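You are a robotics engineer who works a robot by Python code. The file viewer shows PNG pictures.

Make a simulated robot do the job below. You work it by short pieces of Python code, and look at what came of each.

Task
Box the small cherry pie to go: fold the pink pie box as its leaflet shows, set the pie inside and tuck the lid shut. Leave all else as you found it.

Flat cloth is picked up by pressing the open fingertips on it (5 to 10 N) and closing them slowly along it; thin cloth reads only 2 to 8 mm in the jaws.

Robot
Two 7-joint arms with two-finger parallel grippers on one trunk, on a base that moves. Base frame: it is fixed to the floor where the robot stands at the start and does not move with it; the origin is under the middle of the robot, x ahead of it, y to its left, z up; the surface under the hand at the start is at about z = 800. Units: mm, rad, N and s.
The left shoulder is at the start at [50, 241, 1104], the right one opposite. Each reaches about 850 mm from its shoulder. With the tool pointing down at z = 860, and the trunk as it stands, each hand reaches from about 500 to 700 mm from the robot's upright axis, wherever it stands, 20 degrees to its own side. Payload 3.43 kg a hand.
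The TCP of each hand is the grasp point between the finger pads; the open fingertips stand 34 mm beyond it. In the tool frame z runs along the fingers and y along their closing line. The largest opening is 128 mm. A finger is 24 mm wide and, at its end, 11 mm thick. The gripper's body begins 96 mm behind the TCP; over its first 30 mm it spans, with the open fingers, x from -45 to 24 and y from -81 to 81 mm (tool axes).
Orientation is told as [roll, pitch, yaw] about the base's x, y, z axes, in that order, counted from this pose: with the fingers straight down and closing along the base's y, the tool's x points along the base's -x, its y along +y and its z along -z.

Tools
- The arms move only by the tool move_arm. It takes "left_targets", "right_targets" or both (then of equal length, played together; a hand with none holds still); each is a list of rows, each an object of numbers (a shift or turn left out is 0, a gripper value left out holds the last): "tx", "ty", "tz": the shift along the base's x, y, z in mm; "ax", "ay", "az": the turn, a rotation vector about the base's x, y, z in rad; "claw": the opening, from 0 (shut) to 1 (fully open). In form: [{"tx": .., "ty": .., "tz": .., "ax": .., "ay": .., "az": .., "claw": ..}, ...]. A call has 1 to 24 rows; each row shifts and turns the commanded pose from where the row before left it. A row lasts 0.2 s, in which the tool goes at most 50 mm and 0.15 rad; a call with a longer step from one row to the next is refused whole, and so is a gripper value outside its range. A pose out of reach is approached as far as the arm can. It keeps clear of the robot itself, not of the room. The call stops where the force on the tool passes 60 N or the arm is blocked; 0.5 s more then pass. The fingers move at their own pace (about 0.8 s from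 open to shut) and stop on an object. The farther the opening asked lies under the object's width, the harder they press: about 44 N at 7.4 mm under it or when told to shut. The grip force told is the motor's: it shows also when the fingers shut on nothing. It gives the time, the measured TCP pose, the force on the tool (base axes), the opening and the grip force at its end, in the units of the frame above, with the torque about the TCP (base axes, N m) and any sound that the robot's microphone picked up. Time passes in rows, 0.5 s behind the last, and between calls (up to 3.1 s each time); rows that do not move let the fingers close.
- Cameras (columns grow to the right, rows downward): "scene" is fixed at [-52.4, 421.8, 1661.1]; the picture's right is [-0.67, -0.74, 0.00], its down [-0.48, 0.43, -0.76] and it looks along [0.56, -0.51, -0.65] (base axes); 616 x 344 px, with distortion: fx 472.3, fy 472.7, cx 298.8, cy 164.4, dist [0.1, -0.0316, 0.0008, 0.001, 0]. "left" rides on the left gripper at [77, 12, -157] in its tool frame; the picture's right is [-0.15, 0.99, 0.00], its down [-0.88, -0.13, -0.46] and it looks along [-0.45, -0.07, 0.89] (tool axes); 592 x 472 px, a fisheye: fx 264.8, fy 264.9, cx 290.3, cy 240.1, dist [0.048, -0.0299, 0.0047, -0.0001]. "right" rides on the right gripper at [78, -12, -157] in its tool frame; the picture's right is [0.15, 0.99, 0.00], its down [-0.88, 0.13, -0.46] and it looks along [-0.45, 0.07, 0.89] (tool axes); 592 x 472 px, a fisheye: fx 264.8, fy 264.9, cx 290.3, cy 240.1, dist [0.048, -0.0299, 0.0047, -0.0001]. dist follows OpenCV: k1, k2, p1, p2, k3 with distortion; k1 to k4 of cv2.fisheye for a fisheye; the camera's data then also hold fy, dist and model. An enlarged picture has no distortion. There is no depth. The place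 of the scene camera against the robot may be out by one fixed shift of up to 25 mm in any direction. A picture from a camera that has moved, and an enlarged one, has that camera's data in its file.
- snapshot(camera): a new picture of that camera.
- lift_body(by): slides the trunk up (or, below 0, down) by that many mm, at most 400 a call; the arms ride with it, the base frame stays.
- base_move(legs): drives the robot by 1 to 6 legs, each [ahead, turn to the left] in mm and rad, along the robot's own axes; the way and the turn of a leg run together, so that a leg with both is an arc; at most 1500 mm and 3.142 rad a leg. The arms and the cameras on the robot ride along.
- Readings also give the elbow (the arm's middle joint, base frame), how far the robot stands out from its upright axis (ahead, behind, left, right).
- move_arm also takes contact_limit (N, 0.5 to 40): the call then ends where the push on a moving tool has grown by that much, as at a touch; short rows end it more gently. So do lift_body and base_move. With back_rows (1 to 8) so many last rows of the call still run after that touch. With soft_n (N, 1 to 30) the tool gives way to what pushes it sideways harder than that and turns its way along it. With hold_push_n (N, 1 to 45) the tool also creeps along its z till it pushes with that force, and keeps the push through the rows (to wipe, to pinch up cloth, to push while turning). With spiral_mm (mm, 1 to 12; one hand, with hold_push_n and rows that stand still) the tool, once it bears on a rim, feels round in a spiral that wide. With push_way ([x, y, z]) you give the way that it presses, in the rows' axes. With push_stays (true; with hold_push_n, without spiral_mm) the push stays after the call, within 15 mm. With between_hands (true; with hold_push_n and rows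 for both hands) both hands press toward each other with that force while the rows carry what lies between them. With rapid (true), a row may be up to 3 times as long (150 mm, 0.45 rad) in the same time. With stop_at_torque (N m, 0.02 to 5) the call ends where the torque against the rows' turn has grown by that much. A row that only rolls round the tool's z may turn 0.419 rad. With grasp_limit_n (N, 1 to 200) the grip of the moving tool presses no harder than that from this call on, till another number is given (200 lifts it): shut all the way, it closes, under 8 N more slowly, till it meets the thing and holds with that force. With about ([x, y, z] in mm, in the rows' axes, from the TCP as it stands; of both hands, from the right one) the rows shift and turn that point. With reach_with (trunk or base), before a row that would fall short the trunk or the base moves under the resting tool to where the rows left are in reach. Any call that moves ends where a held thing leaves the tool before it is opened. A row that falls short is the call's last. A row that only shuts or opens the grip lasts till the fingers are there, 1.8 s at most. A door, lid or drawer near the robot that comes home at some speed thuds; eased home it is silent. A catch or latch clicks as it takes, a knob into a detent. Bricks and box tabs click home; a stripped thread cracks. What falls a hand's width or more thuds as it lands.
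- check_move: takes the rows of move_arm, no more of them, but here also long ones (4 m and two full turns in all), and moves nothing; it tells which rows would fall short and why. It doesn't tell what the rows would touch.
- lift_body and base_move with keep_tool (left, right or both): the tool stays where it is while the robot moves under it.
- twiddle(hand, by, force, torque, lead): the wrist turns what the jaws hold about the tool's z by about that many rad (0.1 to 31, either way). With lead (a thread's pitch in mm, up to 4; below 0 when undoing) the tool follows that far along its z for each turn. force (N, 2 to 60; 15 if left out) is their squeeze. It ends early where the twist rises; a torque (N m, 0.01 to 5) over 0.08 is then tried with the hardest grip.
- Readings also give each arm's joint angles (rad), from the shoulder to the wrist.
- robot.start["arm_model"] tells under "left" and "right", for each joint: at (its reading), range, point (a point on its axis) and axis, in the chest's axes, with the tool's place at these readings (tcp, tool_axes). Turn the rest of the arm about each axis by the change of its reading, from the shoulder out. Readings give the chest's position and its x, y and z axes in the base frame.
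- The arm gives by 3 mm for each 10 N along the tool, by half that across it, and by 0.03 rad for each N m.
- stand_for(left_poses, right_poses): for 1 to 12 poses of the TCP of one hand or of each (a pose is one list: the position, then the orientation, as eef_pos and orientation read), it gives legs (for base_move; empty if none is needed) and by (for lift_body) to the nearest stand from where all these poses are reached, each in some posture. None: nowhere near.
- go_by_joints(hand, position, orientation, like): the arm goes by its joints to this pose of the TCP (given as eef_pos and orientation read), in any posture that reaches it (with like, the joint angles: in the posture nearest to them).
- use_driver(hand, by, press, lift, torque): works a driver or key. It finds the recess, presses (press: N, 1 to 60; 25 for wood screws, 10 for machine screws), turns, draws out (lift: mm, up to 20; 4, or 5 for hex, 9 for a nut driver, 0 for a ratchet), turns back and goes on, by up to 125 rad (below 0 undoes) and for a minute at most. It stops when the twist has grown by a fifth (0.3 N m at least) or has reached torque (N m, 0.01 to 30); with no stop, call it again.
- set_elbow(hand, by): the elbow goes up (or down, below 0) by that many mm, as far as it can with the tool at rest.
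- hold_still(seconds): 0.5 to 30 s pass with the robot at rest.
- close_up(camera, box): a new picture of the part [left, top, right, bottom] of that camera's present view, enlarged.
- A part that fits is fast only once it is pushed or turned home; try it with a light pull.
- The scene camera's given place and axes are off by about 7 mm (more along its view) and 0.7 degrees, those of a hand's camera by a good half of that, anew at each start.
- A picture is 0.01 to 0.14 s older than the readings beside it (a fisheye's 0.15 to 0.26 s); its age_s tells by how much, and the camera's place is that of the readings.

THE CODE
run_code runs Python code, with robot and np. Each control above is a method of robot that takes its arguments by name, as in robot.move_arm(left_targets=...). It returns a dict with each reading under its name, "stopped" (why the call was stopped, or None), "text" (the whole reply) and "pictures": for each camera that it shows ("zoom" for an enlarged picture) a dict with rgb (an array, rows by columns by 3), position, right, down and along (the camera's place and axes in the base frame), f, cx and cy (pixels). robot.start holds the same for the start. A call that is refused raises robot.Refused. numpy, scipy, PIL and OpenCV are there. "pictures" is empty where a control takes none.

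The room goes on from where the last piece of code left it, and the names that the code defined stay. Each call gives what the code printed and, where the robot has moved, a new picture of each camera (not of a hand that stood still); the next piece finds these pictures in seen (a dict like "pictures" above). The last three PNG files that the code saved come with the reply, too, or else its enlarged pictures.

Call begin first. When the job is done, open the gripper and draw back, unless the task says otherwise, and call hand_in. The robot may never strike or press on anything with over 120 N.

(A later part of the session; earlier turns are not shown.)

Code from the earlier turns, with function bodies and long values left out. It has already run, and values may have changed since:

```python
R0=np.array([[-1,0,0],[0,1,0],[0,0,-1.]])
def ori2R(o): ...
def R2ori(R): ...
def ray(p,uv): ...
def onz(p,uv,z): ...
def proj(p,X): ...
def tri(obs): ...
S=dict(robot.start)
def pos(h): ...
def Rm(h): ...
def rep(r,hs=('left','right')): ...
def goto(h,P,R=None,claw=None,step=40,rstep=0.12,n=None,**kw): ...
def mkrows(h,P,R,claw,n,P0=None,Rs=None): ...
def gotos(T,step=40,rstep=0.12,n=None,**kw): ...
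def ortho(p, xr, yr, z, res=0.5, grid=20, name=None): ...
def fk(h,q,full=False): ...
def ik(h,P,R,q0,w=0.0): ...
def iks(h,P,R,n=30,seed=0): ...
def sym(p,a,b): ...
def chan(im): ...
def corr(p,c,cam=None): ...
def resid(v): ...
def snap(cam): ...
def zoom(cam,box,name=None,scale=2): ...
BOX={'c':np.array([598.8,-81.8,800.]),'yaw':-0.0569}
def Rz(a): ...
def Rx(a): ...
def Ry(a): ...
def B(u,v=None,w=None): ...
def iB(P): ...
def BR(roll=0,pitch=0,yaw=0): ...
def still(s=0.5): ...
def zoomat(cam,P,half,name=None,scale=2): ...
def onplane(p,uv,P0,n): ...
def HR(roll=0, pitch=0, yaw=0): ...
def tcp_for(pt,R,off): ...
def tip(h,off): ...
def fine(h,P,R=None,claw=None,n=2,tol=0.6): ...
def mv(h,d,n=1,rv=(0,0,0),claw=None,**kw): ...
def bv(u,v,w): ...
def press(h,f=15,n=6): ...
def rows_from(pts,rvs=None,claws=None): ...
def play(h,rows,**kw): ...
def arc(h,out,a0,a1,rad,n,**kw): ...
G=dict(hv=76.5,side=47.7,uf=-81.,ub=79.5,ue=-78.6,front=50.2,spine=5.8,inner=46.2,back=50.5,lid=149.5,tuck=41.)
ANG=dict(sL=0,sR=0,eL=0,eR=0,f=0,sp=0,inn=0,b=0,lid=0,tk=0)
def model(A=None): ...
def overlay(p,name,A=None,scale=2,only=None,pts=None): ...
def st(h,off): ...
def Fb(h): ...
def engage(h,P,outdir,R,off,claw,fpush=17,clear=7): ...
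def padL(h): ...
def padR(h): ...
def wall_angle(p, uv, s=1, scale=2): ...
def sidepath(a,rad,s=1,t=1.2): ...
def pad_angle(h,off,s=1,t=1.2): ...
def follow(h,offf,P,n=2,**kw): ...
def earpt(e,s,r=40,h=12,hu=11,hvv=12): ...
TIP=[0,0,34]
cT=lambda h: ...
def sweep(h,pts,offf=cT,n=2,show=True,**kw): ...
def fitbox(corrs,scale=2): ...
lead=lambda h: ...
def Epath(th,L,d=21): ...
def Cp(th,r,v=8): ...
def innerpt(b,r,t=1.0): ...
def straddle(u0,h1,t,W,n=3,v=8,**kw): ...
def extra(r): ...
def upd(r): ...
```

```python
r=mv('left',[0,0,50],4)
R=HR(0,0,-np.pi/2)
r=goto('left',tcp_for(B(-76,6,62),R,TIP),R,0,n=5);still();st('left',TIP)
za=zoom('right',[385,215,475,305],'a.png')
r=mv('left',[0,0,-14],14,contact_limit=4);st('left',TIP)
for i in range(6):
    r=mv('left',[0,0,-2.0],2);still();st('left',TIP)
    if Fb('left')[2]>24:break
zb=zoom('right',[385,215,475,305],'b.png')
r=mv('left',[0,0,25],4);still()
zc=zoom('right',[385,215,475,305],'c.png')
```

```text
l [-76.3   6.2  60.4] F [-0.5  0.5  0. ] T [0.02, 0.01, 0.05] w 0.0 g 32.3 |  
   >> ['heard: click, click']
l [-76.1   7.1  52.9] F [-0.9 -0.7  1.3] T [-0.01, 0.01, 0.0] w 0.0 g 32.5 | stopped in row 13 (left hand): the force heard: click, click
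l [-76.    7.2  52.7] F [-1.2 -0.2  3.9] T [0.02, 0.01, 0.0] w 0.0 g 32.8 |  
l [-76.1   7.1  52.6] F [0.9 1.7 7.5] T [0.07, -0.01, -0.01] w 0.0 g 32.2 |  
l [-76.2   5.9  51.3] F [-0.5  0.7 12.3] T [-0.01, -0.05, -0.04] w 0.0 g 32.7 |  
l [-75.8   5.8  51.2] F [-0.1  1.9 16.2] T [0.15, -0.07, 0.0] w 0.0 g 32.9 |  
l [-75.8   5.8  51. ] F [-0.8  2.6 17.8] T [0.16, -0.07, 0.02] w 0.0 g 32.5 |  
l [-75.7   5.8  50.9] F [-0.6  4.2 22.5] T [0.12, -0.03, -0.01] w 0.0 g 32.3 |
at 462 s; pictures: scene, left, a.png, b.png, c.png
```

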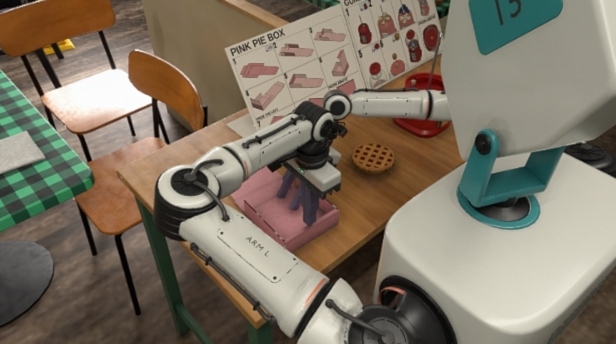

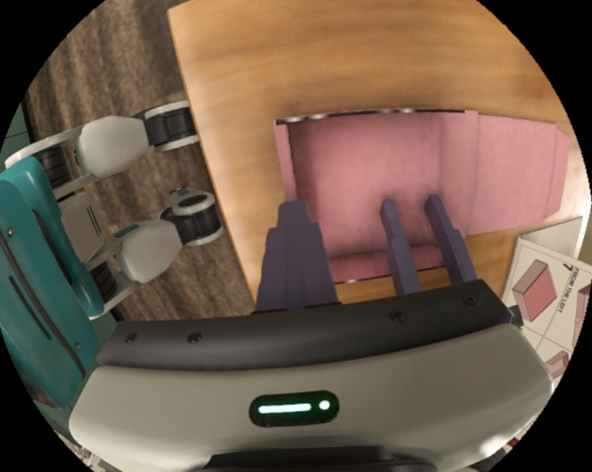

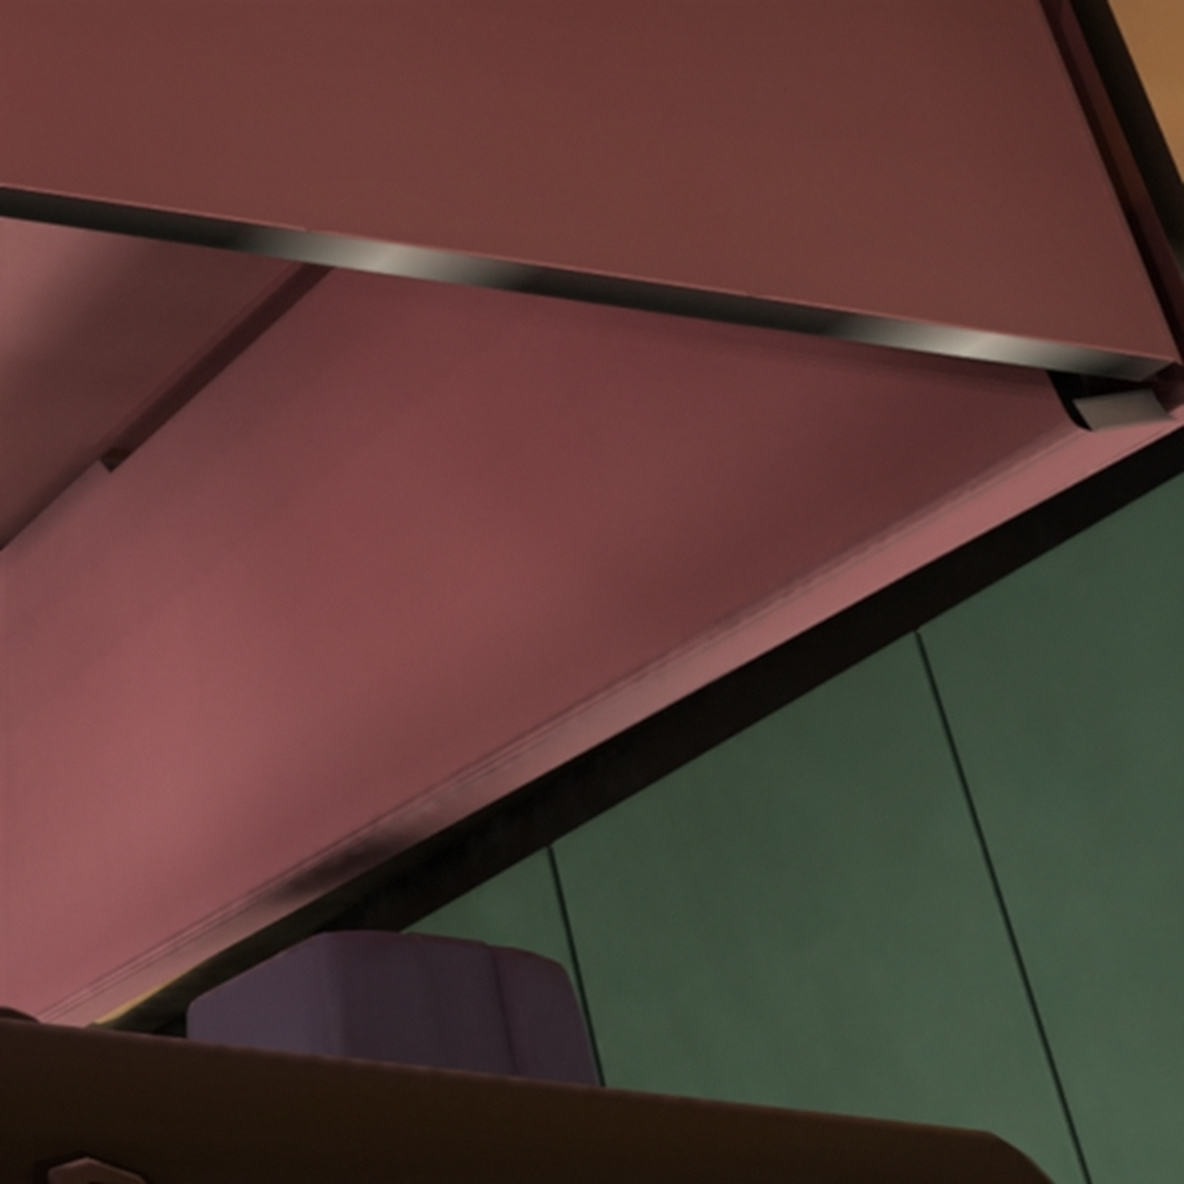

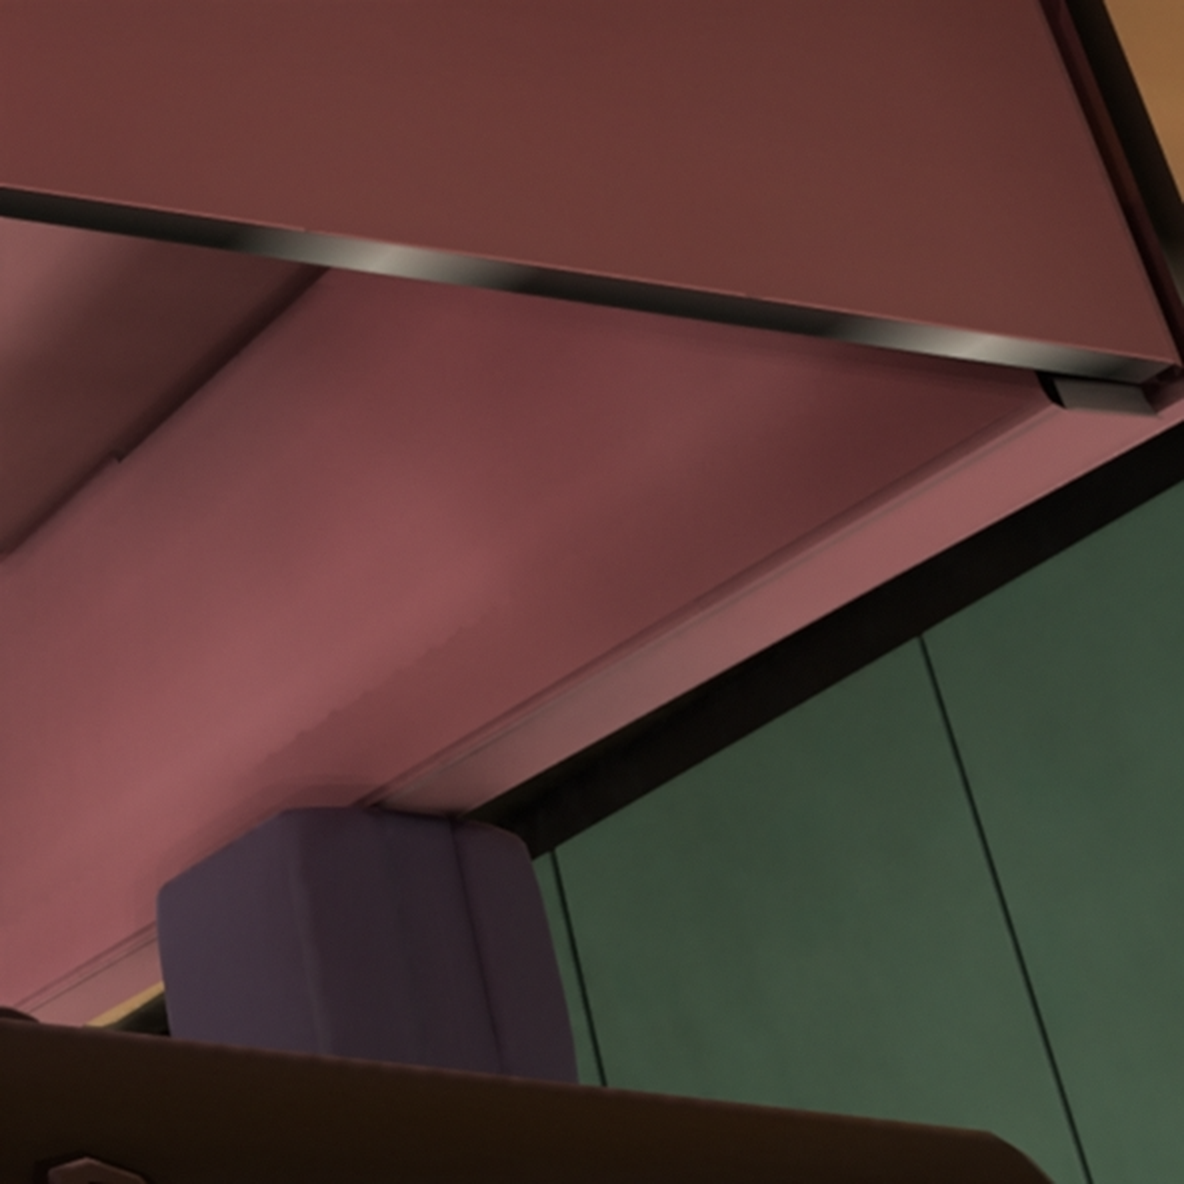

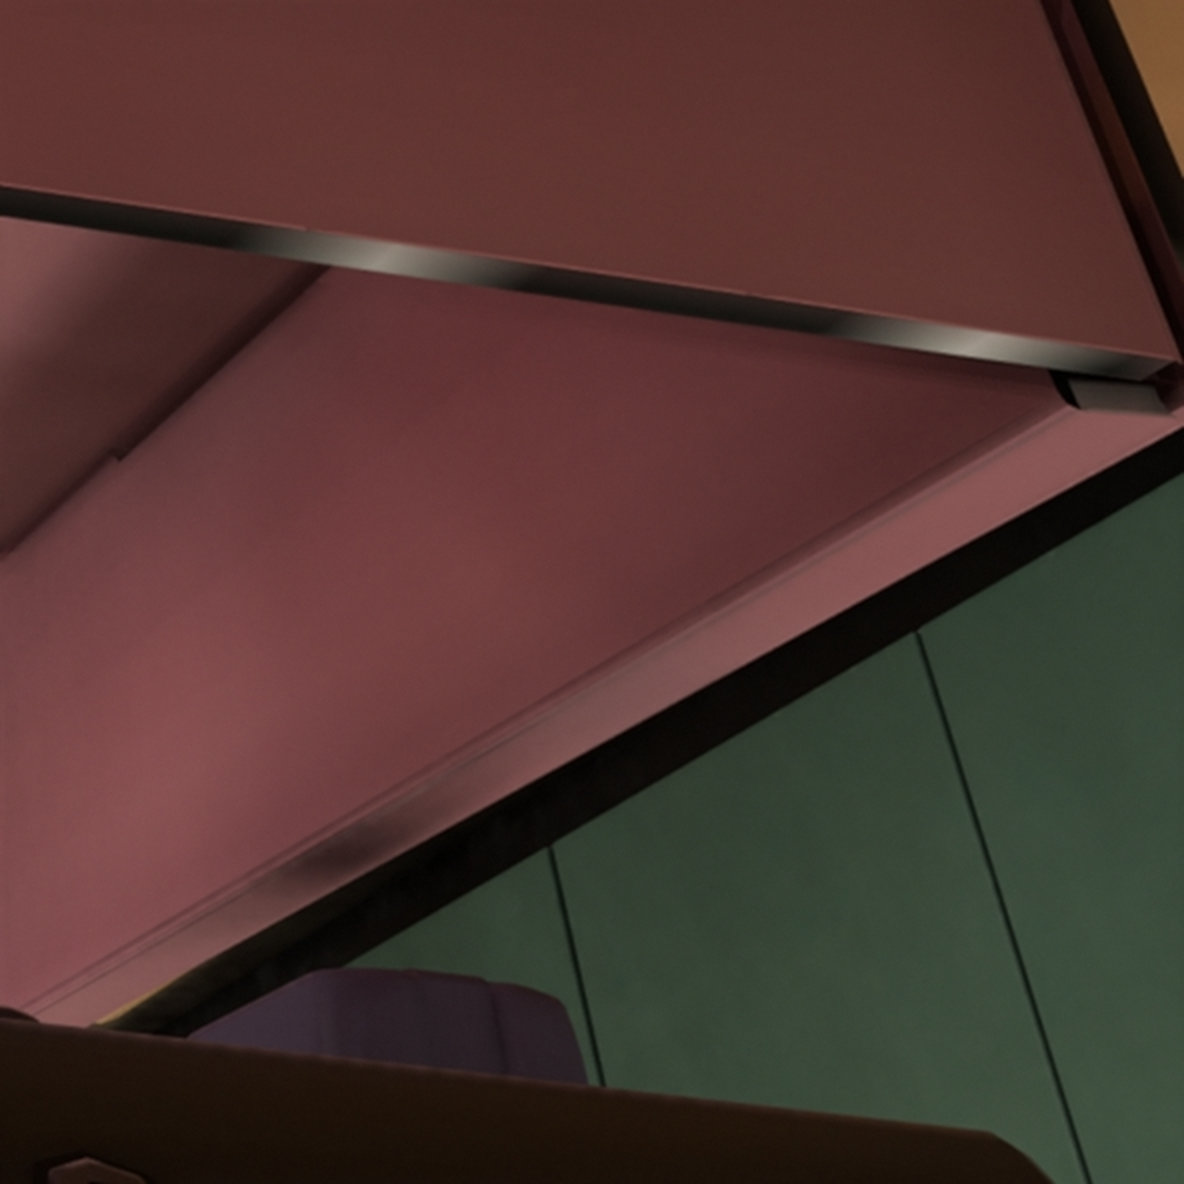

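```python
ANG.update(f=89,sp=90,inn=90,eL=90,eR=90,sL=90,sR=90)
r=mv('left',[0,0,70],3);r=goto('left',[430,130,980],R0,1.0)
r=mv('right',[0,0,110],5);r=goto('right',[430,-300,980],R0,1.0)
r=upd(robot.base_move(legs=[[90,0]]));print(S['robot x, y, heading'])
r=gotos({'left':([540,90,960],R0,None),'right':([540,-365,950],R0,None)});still()
pl=snap('left');pr=snap('right')
ortho(pl,[340,900],[-240,220],800,0.55,name='a.png')
zp1=zoom('right',[215,130,365,280]);ortho(zp1,[440,610],[-460,-290],830,0.2,grid=10,name='b.png')
zl=zoom('left',[110,80,380,320]);overlay(zl,'c.png')
```

```text
[117.7, -69.3, -0.047]
at 474 s; pictures: scene, right, left, a.png, b.png, c.png
```

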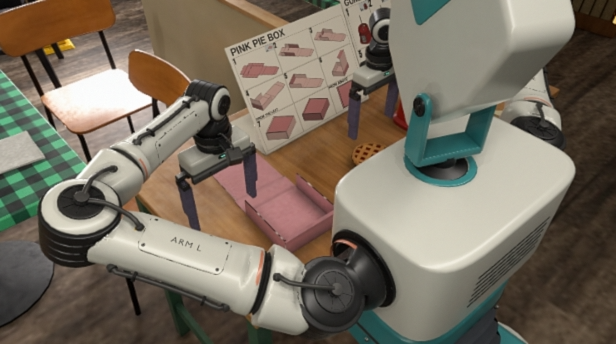

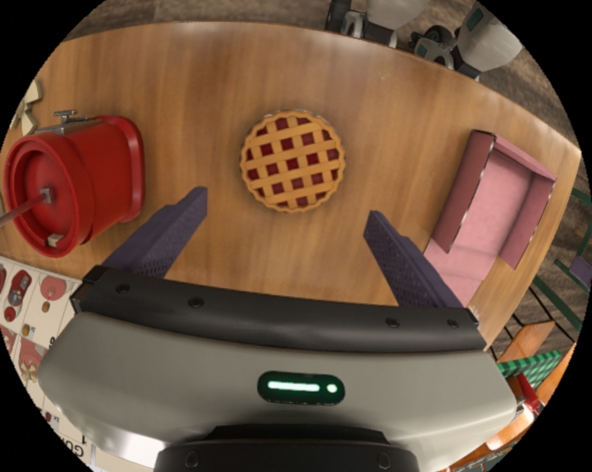

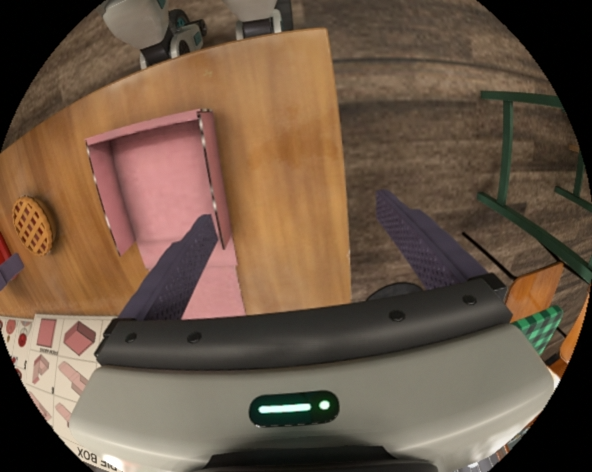

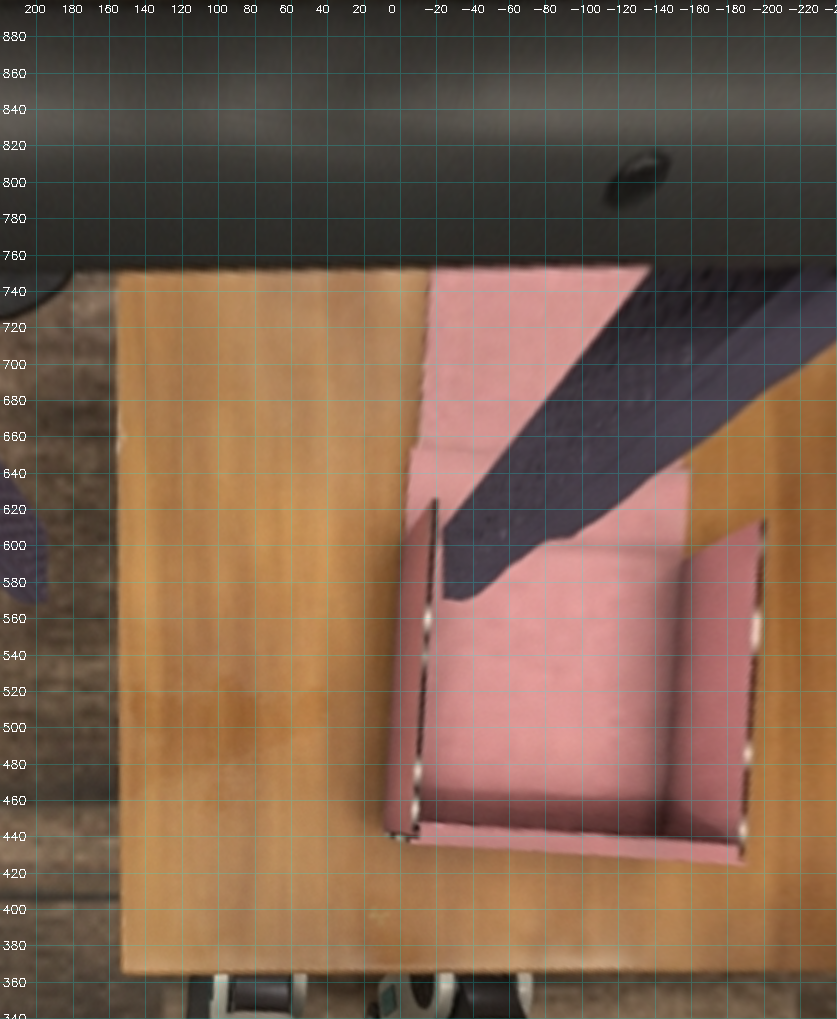

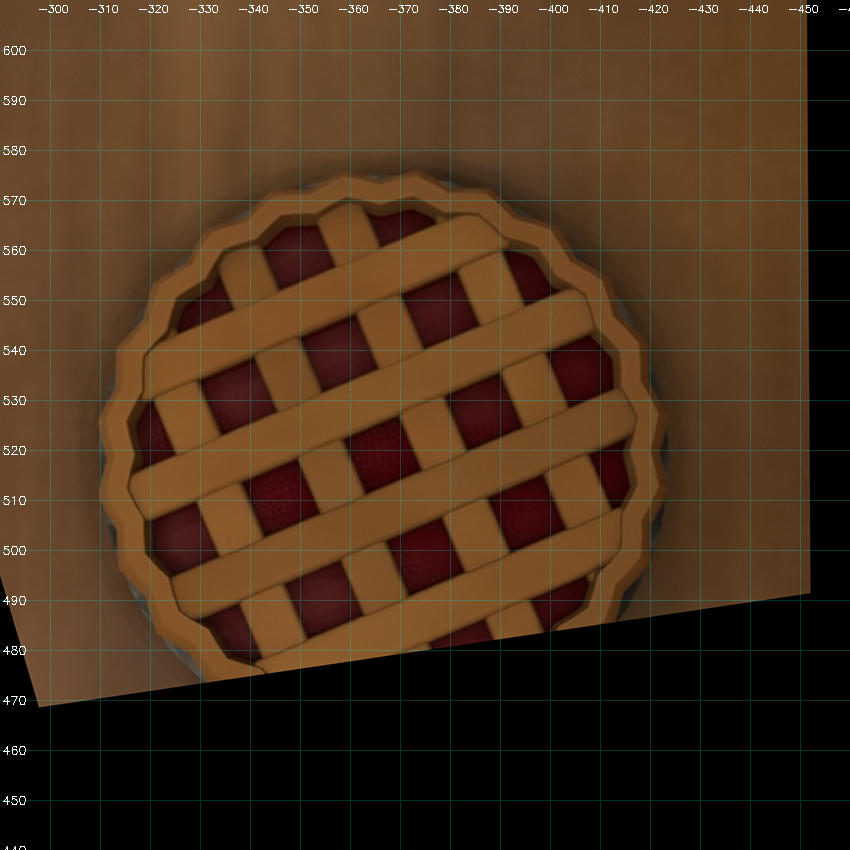

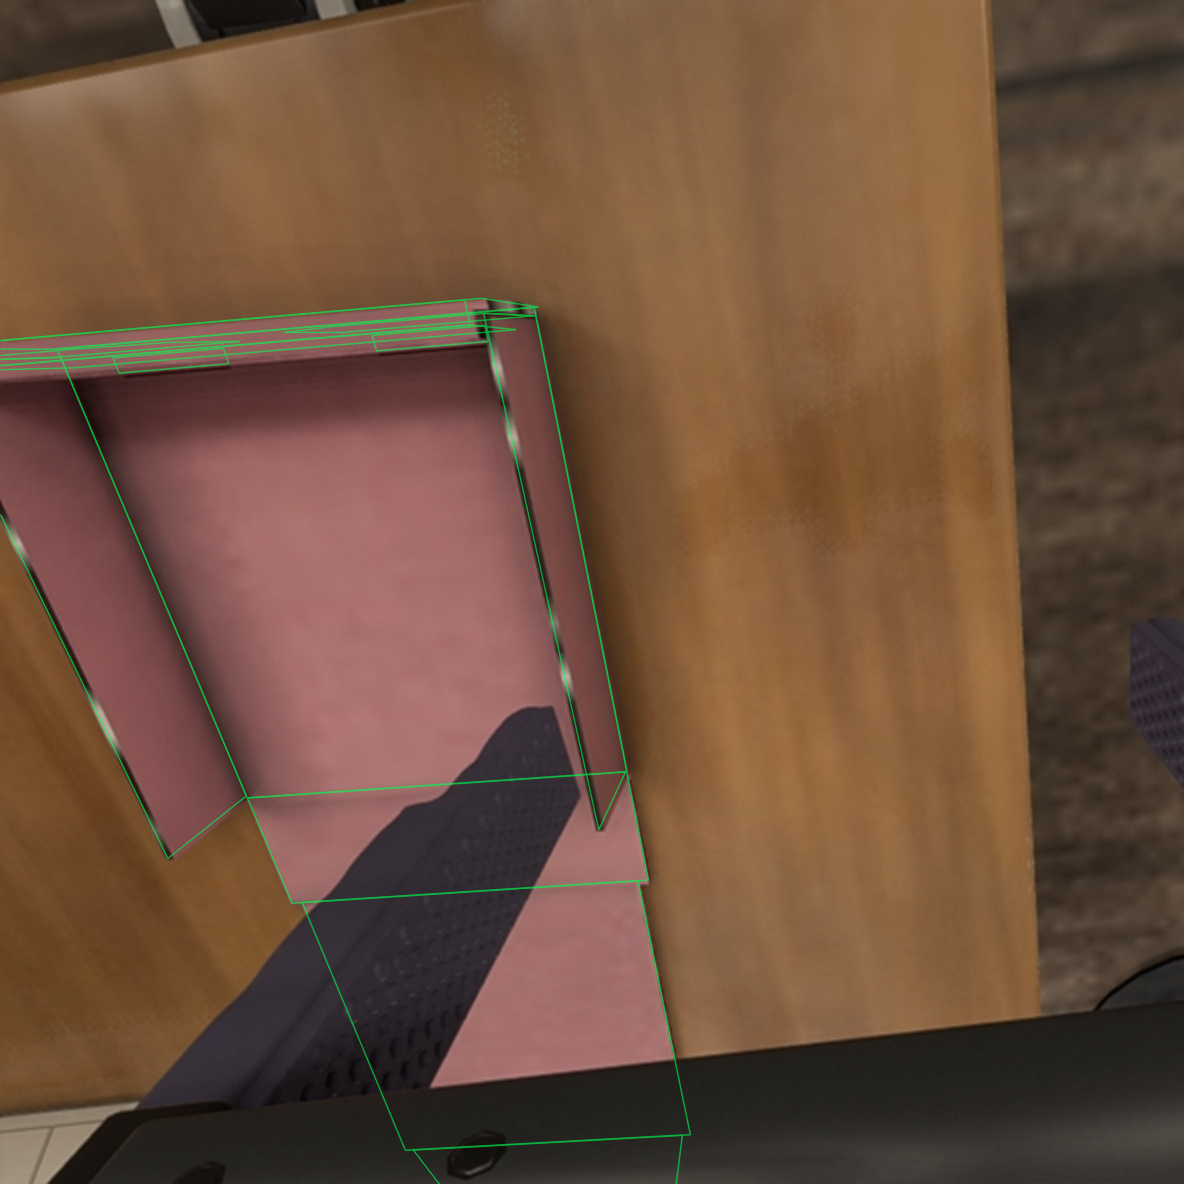

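```python
r=goto('right',[470,-400,1000],R0)
R=HR(0,0,-np.pi/2)
r=goto('left',tcp_for(B(-78,0,90),R,TIP),R,30/128);still();st('left',TIP)
r=goto('left',tcp_for(B(-78,0,22),R,TIP),R,step=12,contact_limit=5);still()
r=fine('left',tcp_for(B(-78,0,22),R,TIP),R,n=1);st('left',TIP)
r=mv('left',[0,0,0],6,claw=0,grasp_limit_n=20);still();st('left',TIP)
c0=BOX['c'].copy();y0=BOX['yaw'];c1=np.array([540,-135,800.]);y1=np.pi/2
rel=iB(pos('left'))
pts=[];rvs=[];N=24
for i in range(N+1):
    s=i/N;yw=y0+(y1-y0)*s;c=c0+(c1-c0)*max(0,(s-0.3)/0.7)
    pts.append(c+Rz(yw)@rel);rvs.append([0,0,(y1-y0)/N])
rows=rows_from(pts,rvs)
print(robot.check_move(left_targets=rows)['text'])
```

```text
l [-79.8   1.5  90.9] F [-0.4 -0.2 -0.2] T [0.01, 0.0, -0.01] w 29.8 g 0.1 |  
l [-75.9   0.   23.7] F [ 0.4 -0.4 -1.3] T [0.01, 0.0, 0.0] w 29.8 g 0.0 |  
l [-75.8  -0.3  23.7] F [ 0.  -0.1  0.1] T [0.01, -0.01, -0.04] w 8.8 g 24.1 |  
every row is in reach
at 487 s; pictures: scene, right, left
```

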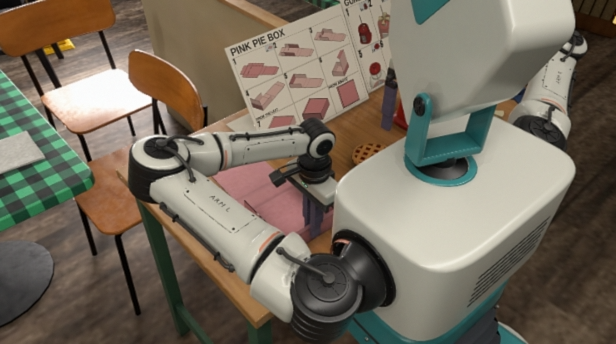

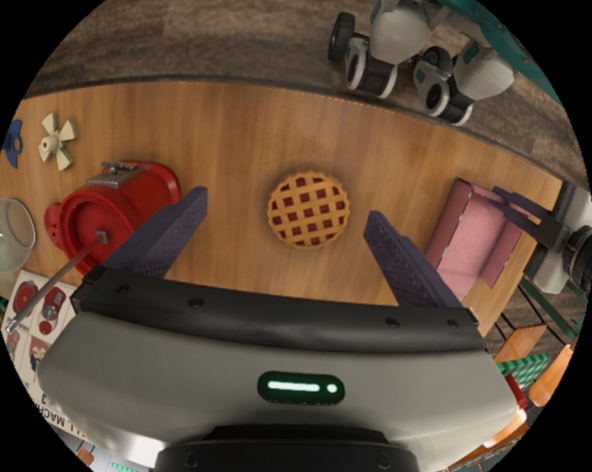

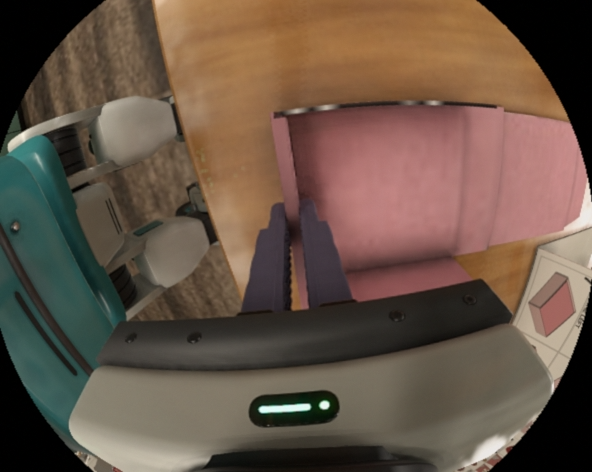

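```python
r=mv('left',[0,0,2.5],2)
r=play('left',rows,contact_limit=10);st('left',TIP)
if not r['stopped']:
    r=mv('left',[0,0,-5],8,contact_limit=3);st('left',TIP)
    r=mv('left',[0,0,0],4,claw=30/128,grasp_limit_n=200)
    BOX['c']=c1.copy();BOX['yaw']=y1
    r=mv('left',[0,0,90],4)
    r=goto('left',[590,20,960],R0,1.0);still()
    zl=zoom('left',[150,60,430,310]);overlay(zl,'a.png');overlay(snap('left'),'b.png')
```

```text
l [  30.5 -136.6   23.5] F [ 0.1 -0.4 -0.3] T [-0.03, -0.01, 0.0] w 8.8 g 23.4 |  
l [  30.8 -137.7   24.2] F [-0.8 -0.5 -0.1] T [0.03, -0.02, 0.0] w 8.8 g 23.6 | stopped in row 7 (left hand): the force
at 502 s; pictures: scene, left, a.png, b.png
```

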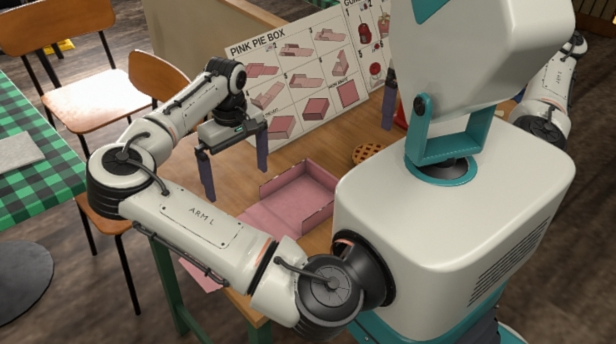

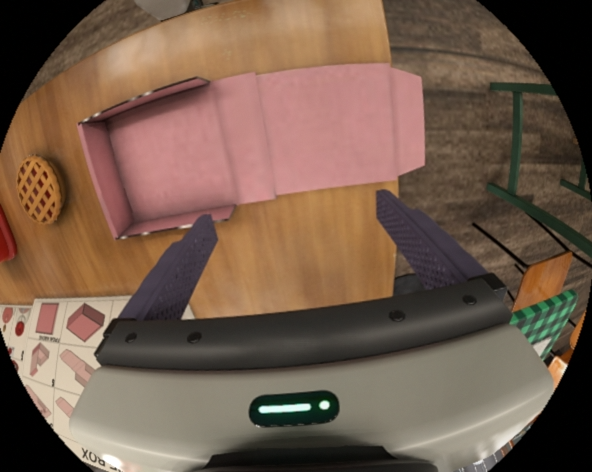

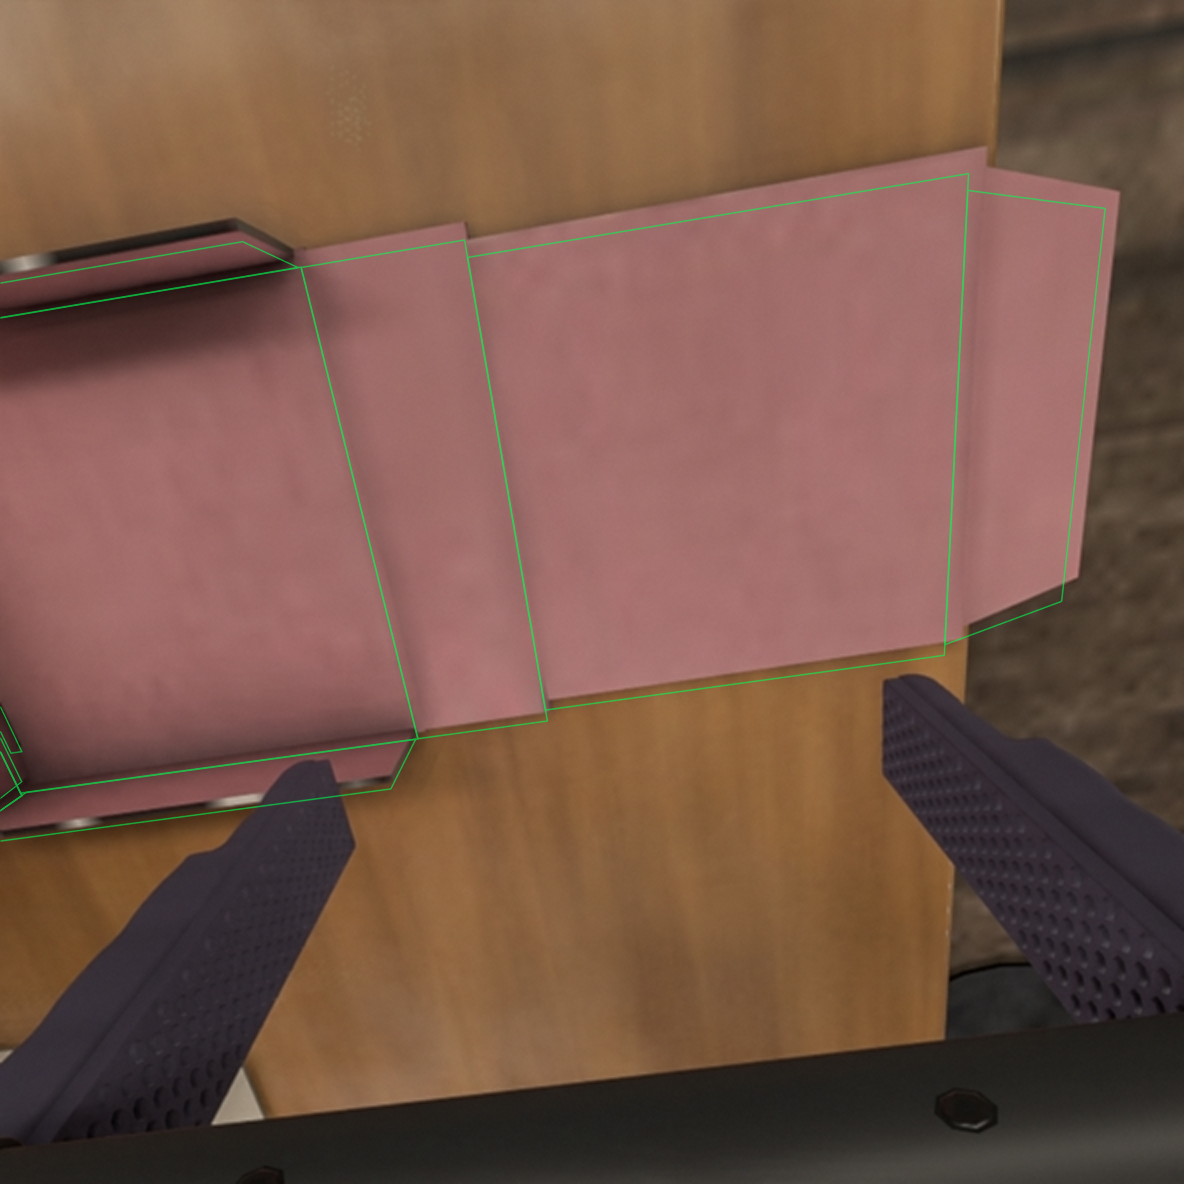

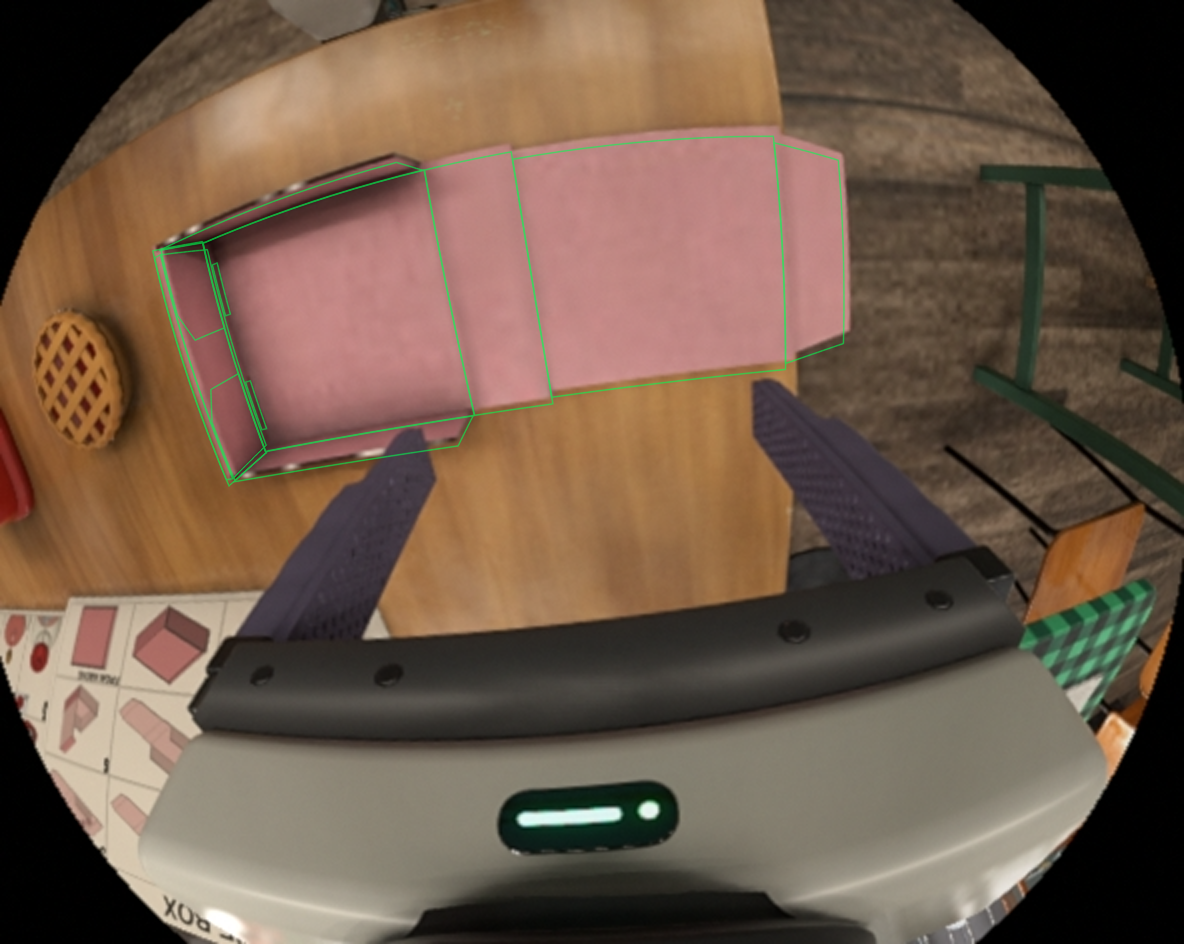

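```python
M=model();pl=snap('left')
fitbox([(zl,M['back'][1],(464,222)),(zl,M['back'][2],(547,711)),(zl,M['back'][0],(296,251)),(zl,M['back'][3],(420,730)),(pl,M['front'][1],(156,246)),(pl,M['front'][2],(230,482))])
print(iB(onz(zl,np.array([(986,147),(964,641),(987,167),(965,625),(1120,192),(1078,576),(468,238),(546,699),(1001,50),(950,950)])/2,802)))
```

```text
{'c': array([ 536.842, -134.028,  800.   ]), 'yaw': np.float64(1.5780689106601142)} [-0.7  0.4  1.  -0.6  1.2  0.6 -0.5 -0.7 -2.1  0.  -0.6 -0.2]
[[ 283.994   72.112    2.   ]
 [ 285.3    -73.293    2.   ]
 [ 284.586   67.347    2.   ]
 [ 285.351  -67.392    2.   ]
 [ 324.094   55.667    2.   ]
 [ 324.329  -55.69     2.   ]
 [ 130.896   72.357    2.   ]
 [ 129.695  -72.294    2.   ]
 [ 286.755   93.321    2.   ]
 [ 286.438 -211.673    2.   ]]
at 502 s; pictures: none, as the robot has not moved
```

```python
G.update(lid=154.5,tuck=39.5,back=50.8)
Rt=HR(0,0.3,-np.pi/2);leadT=lambda h:[0,-11,34]
r=goto('left',tcp_for(B(338,0,90),Rt,leadT(0)),Rt,0);st('left',leadT(0))
Rh=HR(0,-0.5,0)
r=goto('right',B(-60,0,190),Rh,0.5)
r=goto('right',tcp_for(B(230,0,110),Rh,[12,0,34]),Rh);st('right',[12,0,34])
r=goto('right',tcp_for(B(230,0,10),Rh,[12,0,34]),Rh);st('right',[12,0,34])
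if abs(iB(tip('right',[12,0,34]))[0]-230)<5:
    r=mv('right',[0,0,-14],14,contact_limit=3);st('right',[12,0,34])
    r=press('right',25,8);st('right',[12,0,34])
    r=goto('left',tcp_for(B(336,0,-12),Rt,leadT(0)),Rt,step=15,contact_limit=5);still();st('left',leadT(0))
overlay(zoom('left',[120,80,380,320]),'a.png')
```

```text
l [338.    0.3  88.9] F [0.8 0.1 0. ] T [0.01, -0.02, 0.01] w 0.3 g 34.2 |  
r [229.2   0.9 112. ] F [-0.4  0.4  0.1] T [0.01, -0.02, -0.02] w 63.5 g 0.2 |  
r [231.8  -1.   11.5] F [ 0.2 -0.5  0.4] T [-0.02, -0.01, -0.02] w 63.5 g 0.0 |  
r [231.1   0.4   3.9] F [0.2 0.3 1. ] T [-0.03, 0.04, 0.0] w 63.5 g 0.0 | stopped in row 10 (right hand): the forc 
r [231.   -0.2   2.3] F [-5.2  1.2 24.7] T [-0.02, 0.31, 0.02] w 63.4 g 0.1 |  
l [335.7  -1.5 -12.5] F [-1.   0.1  0.1] T [0.0, 0.03, -0.02] w 0.3 g 33.9 |
at 521 s; pictures: scene, right, left, a.png
```

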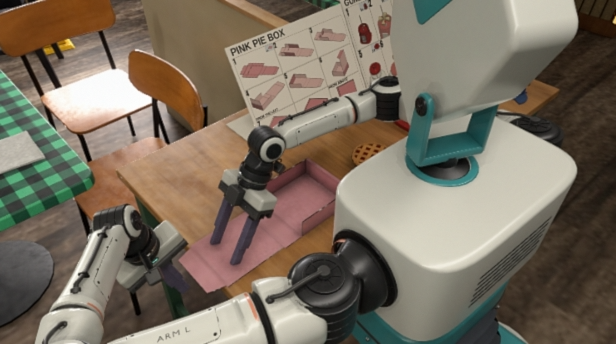

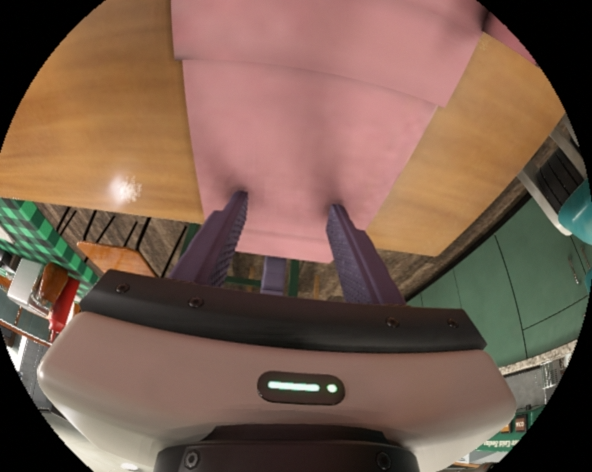

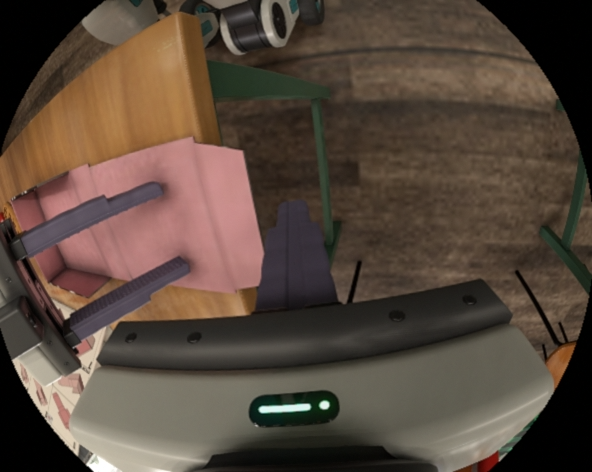

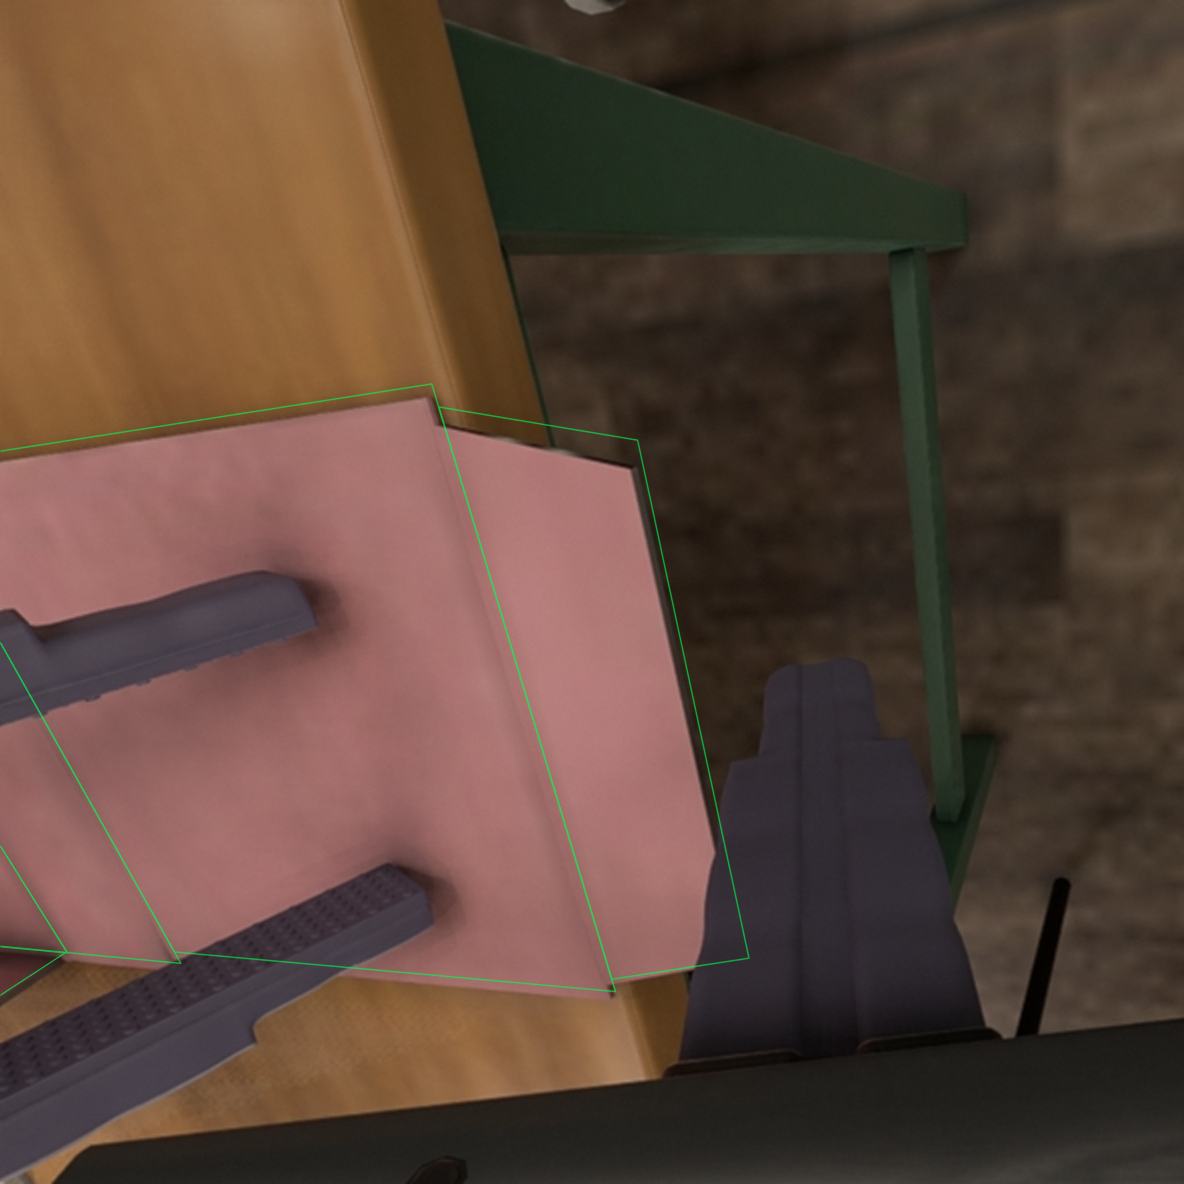

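```python
UH=283.5
def Tp(th,L,d): th=np.radians(th);return B(UH+L*np.cos(th)-d*np.sin(0.3),0,1+L*np.sin(th)-d*np.cos(0.3))
r=sweep('left',[B(324,0,-12),B(316,0,-12)],leadT,n=3,contact_limit=8)
for seg in (((5,35.5,12.5),(12,35.5,12.5),(20,35.5,12)),((30,35.5,12),(40,35.5,11),(50,35.5,10)),((60,36,9),(70,36,8),(80,28,0),(90,29,0)),((100,29,0),(110,29,0),(116,29,0),(121,29,0))):
    r=sweep('left',[Tp(*s) for s in seg],leadT,contact_limit=15)
    if r['stopped']:break
still();overlay(zoom('left',[150,110,370,320]),'a.png',dict(tk=120))
r=sweep('left',[Tp(*s) for s in ((105,29,0),(90,29,0),(70,30,0),(55,32,0))],leadT);still()
overlay(zoom('left',[150,110,370,320]),'b.png',dict(tk=85));overlay(zoom('scene',[165,215,265,300]),'c.png',dict(tk=85))
```

```text
l [318.8  -0.2 -11. ] F [3.6 0.8 0.9] T [0.05, 0.03, -0.05] w 0.3 g 34.4 |  
l [315.7  -0.6   0.1] F [ 8.6 -1.3 -1. ] T [0.17, 0.0, -0.07] w 0.3 g 34.5 |  
l [302.4  -0.9  21.1] F [ 4.8 -0.7  2.6] T [0.07, -0.03, -0.04] w 0.3 g 34.2 |  
l [283.    2.2  27.2] F [ 4.  -1.6 -0.6] T [0.15, -0.04, 0.03] w 0.3 g 34.4 |  
l [269.9   0.6  26.2] F [ 3.8  1.5 -1. ] T [0.13, 0.07, -0.05] w 0.3 g 33.4 |  
l [298.2  -1.2  28.2] F [ 0.1 -0.5  0.9] T [0.01, 0.02, -0.02] w 0.3 g 33.9 |
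at 532 s; pictures: scene, left, a.png, b.png, c.png
```

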